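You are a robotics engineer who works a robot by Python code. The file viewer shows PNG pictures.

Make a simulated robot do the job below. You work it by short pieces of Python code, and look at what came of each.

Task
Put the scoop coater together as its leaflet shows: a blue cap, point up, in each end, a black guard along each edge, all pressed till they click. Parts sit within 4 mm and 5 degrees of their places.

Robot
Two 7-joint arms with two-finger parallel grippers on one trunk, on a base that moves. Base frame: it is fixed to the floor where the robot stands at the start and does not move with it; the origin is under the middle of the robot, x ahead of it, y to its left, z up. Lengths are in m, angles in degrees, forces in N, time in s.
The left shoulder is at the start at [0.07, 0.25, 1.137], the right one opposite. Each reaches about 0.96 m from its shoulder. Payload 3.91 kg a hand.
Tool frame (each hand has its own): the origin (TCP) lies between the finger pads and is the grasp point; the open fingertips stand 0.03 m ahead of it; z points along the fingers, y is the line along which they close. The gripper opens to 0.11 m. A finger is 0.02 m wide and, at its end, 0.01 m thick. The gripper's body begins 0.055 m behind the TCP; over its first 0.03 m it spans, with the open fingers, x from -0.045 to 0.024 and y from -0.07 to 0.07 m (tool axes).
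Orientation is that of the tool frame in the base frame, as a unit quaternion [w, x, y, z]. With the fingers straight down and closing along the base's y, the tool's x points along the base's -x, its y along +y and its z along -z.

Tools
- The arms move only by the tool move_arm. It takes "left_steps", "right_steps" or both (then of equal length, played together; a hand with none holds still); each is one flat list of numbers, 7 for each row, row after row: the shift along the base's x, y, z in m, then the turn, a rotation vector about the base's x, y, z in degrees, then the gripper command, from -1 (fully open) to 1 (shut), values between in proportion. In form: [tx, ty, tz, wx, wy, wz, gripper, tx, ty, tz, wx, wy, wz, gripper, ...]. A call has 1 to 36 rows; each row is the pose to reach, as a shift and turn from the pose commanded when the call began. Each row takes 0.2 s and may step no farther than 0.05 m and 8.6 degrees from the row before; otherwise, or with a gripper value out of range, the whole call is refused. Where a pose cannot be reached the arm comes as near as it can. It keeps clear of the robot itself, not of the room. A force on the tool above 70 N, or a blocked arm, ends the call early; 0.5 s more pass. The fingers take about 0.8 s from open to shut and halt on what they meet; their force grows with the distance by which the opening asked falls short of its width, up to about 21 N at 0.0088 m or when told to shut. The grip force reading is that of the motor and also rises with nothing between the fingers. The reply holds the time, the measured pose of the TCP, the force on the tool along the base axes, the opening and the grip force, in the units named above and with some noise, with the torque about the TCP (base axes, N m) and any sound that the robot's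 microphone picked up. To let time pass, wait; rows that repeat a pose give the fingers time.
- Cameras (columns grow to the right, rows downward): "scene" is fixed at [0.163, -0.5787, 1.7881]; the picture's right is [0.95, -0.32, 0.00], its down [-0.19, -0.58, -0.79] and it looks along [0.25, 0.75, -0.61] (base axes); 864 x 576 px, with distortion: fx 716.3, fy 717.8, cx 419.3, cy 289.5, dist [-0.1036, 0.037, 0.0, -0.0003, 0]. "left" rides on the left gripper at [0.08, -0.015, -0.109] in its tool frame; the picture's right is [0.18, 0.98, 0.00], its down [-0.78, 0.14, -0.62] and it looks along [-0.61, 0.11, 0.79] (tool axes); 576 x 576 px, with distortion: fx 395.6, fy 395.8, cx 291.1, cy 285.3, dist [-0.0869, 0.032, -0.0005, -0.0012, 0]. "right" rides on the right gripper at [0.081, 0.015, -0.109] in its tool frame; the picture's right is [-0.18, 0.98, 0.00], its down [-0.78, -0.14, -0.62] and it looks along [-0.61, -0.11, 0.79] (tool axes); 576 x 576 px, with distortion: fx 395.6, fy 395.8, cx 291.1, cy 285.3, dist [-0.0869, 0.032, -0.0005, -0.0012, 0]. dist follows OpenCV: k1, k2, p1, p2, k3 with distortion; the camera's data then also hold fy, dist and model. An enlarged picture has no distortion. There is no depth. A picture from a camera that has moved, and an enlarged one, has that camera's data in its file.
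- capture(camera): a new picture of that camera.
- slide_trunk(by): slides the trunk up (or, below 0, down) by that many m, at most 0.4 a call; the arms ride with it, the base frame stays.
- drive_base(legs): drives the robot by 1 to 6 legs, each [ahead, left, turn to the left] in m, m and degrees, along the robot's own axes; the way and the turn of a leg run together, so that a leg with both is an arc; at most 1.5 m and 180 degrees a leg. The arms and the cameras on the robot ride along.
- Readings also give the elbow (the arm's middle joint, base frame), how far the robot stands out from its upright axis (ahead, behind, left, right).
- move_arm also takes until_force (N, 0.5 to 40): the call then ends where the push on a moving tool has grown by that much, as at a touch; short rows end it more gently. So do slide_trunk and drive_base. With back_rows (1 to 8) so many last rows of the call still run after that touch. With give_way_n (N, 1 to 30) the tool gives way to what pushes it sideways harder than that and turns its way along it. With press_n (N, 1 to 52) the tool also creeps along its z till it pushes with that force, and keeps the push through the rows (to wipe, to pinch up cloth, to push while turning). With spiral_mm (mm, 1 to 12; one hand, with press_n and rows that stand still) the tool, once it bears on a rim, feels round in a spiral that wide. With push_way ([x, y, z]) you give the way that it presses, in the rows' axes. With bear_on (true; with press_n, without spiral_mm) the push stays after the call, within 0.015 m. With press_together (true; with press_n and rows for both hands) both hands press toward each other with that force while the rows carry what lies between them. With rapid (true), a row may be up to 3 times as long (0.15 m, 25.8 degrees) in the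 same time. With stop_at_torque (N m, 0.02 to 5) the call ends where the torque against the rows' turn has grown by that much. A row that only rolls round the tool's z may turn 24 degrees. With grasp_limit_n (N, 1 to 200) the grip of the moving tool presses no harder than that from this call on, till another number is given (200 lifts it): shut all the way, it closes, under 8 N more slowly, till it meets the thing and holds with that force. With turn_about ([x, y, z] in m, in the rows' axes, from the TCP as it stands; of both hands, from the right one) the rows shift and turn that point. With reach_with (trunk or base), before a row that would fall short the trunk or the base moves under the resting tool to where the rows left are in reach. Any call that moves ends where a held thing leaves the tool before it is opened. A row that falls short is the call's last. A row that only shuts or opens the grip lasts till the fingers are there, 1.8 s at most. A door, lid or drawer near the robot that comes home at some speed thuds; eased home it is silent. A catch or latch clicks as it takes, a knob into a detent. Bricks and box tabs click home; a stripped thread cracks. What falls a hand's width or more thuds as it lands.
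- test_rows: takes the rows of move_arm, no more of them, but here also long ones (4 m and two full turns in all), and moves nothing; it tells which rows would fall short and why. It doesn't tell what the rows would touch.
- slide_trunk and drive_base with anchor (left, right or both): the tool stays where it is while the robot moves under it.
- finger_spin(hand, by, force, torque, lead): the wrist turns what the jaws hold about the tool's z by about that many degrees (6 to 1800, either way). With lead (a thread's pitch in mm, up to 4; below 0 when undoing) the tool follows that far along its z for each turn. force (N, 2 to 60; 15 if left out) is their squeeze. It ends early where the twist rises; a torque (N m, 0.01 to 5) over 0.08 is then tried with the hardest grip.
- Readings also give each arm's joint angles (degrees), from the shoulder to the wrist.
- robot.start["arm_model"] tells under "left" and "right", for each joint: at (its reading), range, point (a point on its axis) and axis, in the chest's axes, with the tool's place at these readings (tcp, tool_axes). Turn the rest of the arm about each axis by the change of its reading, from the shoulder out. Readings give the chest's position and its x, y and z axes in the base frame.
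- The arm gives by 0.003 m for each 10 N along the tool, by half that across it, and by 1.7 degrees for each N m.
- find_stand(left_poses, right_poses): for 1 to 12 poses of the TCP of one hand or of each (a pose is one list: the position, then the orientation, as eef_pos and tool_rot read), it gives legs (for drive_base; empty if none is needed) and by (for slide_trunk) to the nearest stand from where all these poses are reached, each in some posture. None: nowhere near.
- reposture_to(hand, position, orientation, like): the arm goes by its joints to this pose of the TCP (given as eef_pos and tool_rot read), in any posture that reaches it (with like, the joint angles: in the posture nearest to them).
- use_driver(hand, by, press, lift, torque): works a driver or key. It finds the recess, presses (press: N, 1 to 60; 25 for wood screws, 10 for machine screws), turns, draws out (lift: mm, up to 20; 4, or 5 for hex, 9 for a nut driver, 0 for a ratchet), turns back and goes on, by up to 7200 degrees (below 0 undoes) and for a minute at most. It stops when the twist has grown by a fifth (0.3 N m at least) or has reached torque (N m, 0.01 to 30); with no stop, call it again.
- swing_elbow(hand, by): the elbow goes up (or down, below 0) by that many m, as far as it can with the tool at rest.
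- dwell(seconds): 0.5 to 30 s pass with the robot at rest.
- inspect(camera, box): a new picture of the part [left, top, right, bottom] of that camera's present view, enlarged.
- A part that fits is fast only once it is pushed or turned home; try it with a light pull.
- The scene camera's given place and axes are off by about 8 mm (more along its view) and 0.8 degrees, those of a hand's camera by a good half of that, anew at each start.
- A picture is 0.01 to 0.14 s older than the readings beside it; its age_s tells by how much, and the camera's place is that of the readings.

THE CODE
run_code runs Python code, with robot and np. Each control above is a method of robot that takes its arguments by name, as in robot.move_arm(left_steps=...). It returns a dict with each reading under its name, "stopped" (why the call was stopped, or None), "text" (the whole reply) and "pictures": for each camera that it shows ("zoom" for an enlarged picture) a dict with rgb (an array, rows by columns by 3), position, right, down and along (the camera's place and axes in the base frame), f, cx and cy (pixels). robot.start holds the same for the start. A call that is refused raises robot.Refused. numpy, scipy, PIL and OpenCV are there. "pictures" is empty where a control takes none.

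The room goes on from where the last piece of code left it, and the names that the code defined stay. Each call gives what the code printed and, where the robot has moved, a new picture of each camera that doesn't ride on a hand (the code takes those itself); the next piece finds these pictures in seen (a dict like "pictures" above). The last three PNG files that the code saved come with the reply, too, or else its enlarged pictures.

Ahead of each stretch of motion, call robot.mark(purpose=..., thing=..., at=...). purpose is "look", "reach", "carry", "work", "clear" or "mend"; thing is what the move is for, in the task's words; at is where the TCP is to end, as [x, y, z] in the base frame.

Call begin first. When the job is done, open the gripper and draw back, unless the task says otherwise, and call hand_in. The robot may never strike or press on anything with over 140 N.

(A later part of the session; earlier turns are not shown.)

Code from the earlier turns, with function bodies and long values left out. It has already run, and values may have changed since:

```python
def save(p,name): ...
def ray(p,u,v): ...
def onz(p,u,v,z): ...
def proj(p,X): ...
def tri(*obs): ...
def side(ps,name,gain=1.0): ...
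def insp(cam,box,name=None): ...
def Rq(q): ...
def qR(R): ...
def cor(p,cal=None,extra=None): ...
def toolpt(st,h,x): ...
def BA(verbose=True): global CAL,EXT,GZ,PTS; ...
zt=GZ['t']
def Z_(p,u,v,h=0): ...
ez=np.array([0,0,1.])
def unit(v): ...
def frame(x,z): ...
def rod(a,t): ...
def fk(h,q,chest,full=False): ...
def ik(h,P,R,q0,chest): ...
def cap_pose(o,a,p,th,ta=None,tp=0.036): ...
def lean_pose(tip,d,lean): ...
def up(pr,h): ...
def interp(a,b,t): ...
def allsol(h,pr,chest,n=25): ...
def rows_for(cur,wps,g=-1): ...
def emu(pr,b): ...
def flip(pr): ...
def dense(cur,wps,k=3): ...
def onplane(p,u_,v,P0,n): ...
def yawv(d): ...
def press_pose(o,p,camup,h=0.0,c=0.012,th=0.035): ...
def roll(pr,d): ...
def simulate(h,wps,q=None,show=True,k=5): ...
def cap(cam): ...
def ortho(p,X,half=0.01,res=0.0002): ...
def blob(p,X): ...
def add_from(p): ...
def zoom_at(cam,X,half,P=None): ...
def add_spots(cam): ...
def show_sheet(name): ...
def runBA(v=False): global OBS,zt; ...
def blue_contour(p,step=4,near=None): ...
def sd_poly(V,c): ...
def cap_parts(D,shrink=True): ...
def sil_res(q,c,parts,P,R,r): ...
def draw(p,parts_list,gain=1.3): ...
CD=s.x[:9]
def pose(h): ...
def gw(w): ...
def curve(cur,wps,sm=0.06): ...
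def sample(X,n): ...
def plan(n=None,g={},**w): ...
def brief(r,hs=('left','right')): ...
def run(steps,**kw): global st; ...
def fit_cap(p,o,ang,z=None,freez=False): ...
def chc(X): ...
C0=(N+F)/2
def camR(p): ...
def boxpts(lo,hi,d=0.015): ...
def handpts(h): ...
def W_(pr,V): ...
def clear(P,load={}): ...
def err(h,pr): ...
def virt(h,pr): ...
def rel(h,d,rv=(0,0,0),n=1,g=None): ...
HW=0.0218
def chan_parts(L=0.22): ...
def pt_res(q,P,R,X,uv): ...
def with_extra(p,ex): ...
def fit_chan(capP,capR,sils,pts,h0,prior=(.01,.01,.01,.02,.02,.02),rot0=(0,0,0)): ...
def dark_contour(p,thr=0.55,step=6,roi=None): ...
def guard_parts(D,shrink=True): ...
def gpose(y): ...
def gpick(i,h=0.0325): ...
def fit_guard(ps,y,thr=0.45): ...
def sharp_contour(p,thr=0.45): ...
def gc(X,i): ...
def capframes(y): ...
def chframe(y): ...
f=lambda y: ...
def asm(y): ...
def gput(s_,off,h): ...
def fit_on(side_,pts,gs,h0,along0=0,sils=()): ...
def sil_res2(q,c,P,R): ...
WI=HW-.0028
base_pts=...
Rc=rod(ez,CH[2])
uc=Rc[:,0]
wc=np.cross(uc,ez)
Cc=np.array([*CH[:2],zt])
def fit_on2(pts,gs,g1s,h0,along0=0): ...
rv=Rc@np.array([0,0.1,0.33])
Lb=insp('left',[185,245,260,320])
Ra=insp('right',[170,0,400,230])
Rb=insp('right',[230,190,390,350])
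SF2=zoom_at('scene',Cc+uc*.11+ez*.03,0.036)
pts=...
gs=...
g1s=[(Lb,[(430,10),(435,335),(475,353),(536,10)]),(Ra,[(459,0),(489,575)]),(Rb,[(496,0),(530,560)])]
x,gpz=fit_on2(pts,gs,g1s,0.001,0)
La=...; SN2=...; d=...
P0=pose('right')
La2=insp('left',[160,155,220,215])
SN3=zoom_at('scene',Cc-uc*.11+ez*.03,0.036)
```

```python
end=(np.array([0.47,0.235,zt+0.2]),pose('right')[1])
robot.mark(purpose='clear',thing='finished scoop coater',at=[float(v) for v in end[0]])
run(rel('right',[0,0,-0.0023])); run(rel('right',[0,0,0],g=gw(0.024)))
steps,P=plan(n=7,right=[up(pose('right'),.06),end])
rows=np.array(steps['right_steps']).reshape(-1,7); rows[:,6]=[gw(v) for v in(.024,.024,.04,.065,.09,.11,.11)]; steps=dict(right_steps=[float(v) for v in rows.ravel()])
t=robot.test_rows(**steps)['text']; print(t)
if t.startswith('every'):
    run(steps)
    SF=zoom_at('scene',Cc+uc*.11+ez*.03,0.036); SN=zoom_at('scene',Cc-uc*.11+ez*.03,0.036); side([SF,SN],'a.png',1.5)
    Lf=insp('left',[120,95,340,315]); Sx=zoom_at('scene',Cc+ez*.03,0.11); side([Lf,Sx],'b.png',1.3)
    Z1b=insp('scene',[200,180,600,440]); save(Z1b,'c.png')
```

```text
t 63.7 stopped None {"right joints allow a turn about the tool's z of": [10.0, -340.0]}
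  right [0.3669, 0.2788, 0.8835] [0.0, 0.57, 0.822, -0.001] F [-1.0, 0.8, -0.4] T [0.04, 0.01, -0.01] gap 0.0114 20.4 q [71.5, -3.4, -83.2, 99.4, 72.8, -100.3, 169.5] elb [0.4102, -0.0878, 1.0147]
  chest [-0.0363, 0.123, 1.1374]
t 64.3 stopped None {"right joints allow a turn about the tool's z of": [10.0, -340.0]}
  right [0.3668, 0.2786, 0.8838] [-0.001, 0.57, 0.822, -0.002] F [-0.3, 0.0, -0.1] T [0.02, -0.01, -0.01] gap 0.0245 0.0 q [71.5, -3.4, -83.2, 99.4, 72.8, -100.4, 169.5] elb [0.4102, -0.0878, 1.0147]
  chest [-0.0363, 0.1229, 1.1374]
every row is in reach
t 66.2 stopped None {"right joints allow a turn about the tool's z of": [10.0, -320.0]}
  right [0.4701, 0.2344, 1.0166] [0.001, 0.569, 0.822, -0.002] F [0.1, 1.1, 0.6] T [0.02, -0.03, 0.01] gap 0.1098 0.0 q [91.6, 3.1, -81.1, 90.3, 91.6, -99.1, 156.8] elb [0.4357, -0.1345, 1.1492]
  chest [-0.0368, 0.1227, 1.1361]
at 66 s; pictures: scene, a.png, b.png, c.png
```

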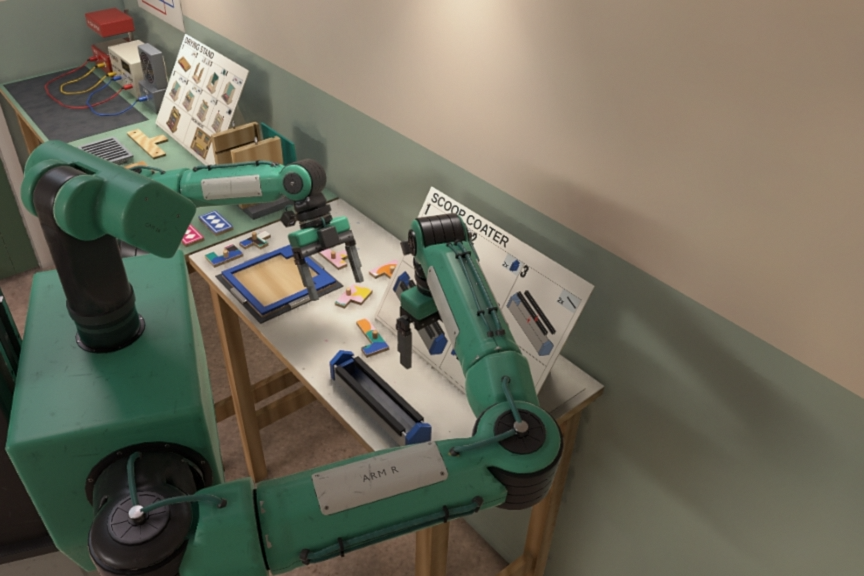

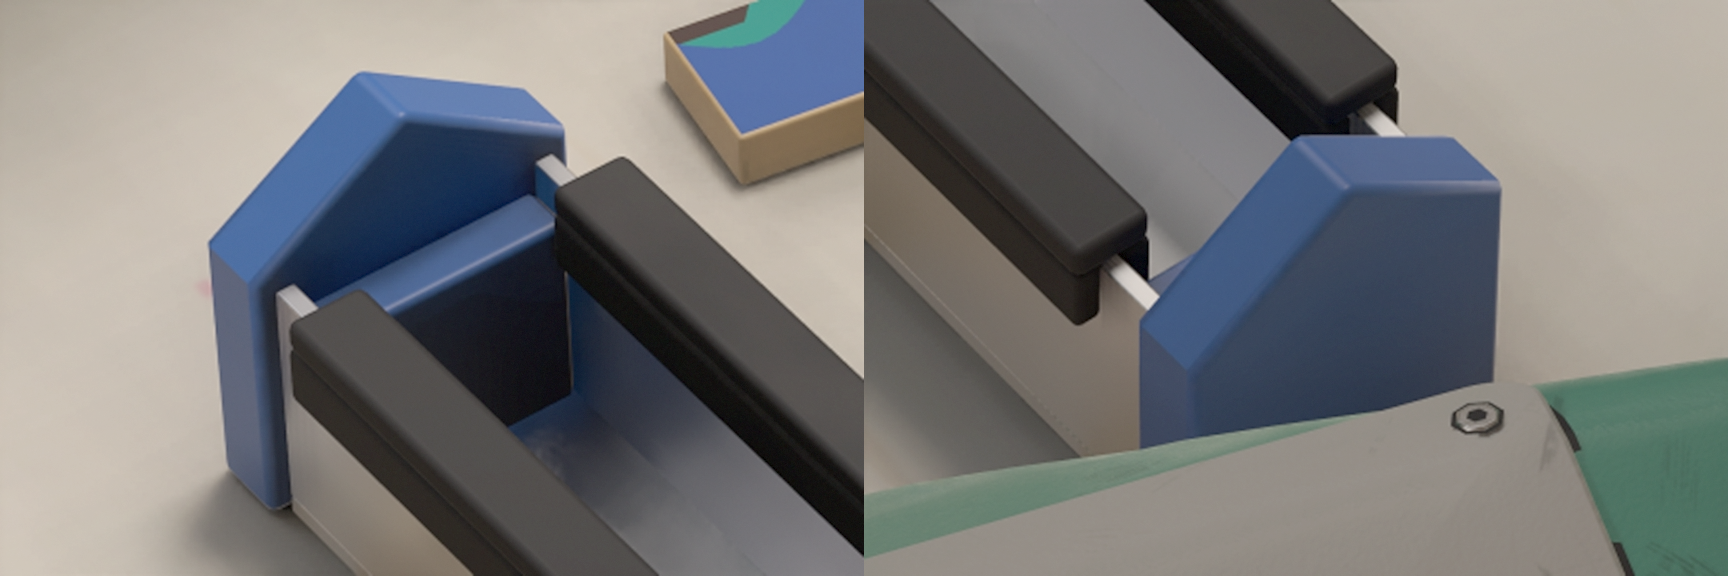

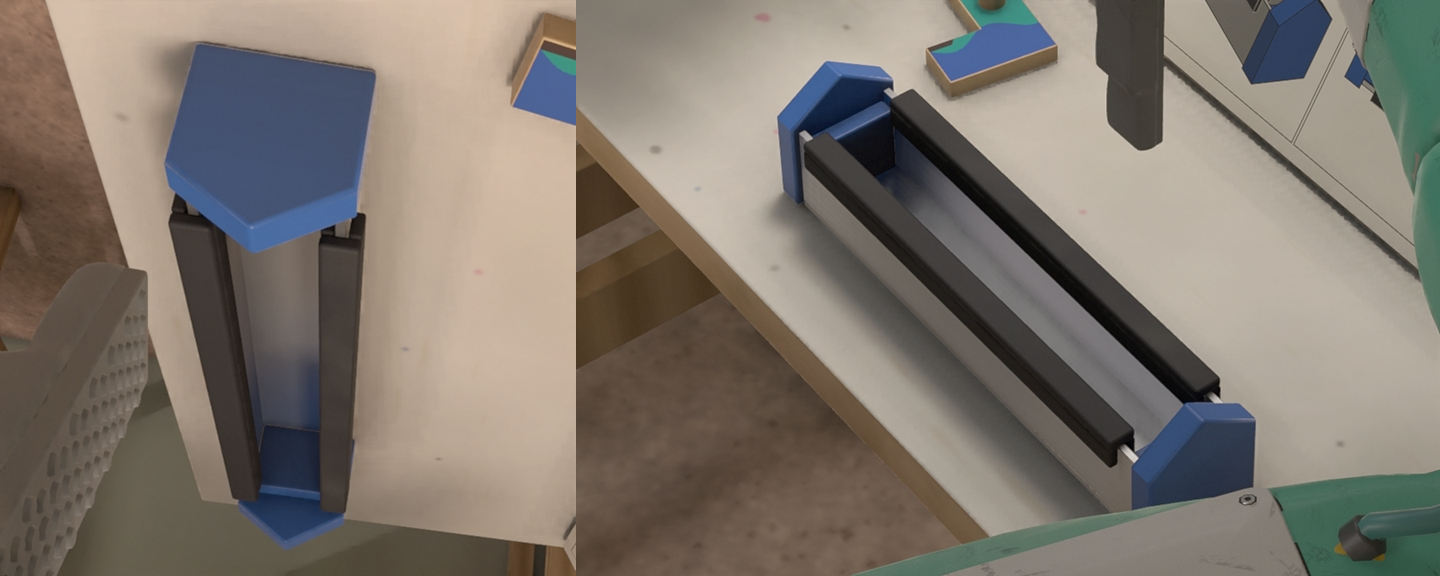

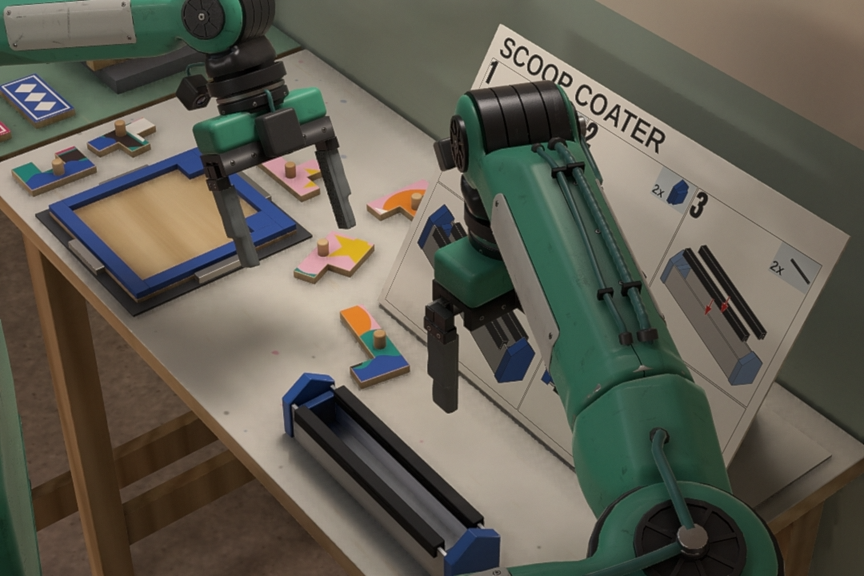

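```python
pts=[(SF,(.04,-HW,.22),(277,291)),(SF,(.04,HW,.22),(551,153)),(SF,(0,-HW,None),(367,575)),(SN,(.04,-HW,None),(285,312)),(SN,(.04,HW,None),(543,135)),(SN,(0,-HW,None),(0,238))]
x1,gA=fit_on(1,pts,[(SF,[(556,193),(580,174),(622,156),(863,379),(863,552),(557,262)]),(SN,[(282,0),(428,142),(533,70),(465,0),(534,118)])],-0.0095)
x2,gB=fit_on(-1,pts,[(SF,[(291,328),(320,307),(358,290),(656,575),(477,575),(295,397)]),(SN,[(0,117),(198,311),(216,325),(66,0),(282,214),(285,260)])],-0.0095)
cc=[blue_contour(SN),blue_contour(SF)]; cc[0]=cc[0][(cc[0][:,1]<375)&((cc[0][:,0]>550)|((cc[0][:,1]>325)&(cc[0][:,0]<290)))]; cc[1]=cc[1][(cc[1][:,1]<145)|((cc[1][:,0]<240)&(cc[1][:,1]<455))]
for p,c,(P_,R_) in zip((SN,SF),cc,capframes(x1[6:9])):
    e=sil_res(cor(p),c,cap_parts(CD),P_,R_,CD[8]); print('cap outline off by mm: median',np.median(np.abs(e))*1000,'95%',np.percentile(np.abs(e),95)*1000)
print('channel moved',np.linalg.norm(x1[6:8]-C0[:2]))
```

```text
along,w,h [-0.02  0.44 -9.31] roll,pitch,yaw [ 0.15 -0.41 -0.01] sd [0.75 0.54 0.89] [0.57 0.19 0.13] CH [0.3845 0.2865] 110.23582965885419
[0. 0. 0. 0. 0. 0. 0. 0. 0. 0. 0. 0.]
[ 0.05 -0.    0.05 -0.11  0.6   0.    0.12 -0.24 -0.09  0.12 -0.1   0.13 -0.15  0.41  0.05  0.16 -0.15  0.11  0.18]
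along,w,h [-0.1   0.1  -9.35] roll,pitch,yaw [ 0.2  -0.43  0.44] sd [0.73 0.5  0.89] [0.58 0.15 0.11] CH [0.3845 0.2865] 110.23728598648776
[0. 0. 0. 0. 0. 0. 0. 0. 0. 0. 0. 0.]
[ 0.05 -0.    0.05 -0.11  0.6  -0.    0.12 -0.24 -0.08  0.11 -0.05 -0.   -0.11  0.15  0.23  0.06 -0.04  0.33 -0.06  0.09]
cap outline off by mm: median 0.5942607671701412 95% 0.8105218558542686
cap outline off by mm: median 0.43672148121063065 95% 0.7711351247526814
channel moved 0.004191478587907359
at 66 s; pictures: none, as the robot has not moved
```

Request:
hand_in()

```text
Handed in.
```

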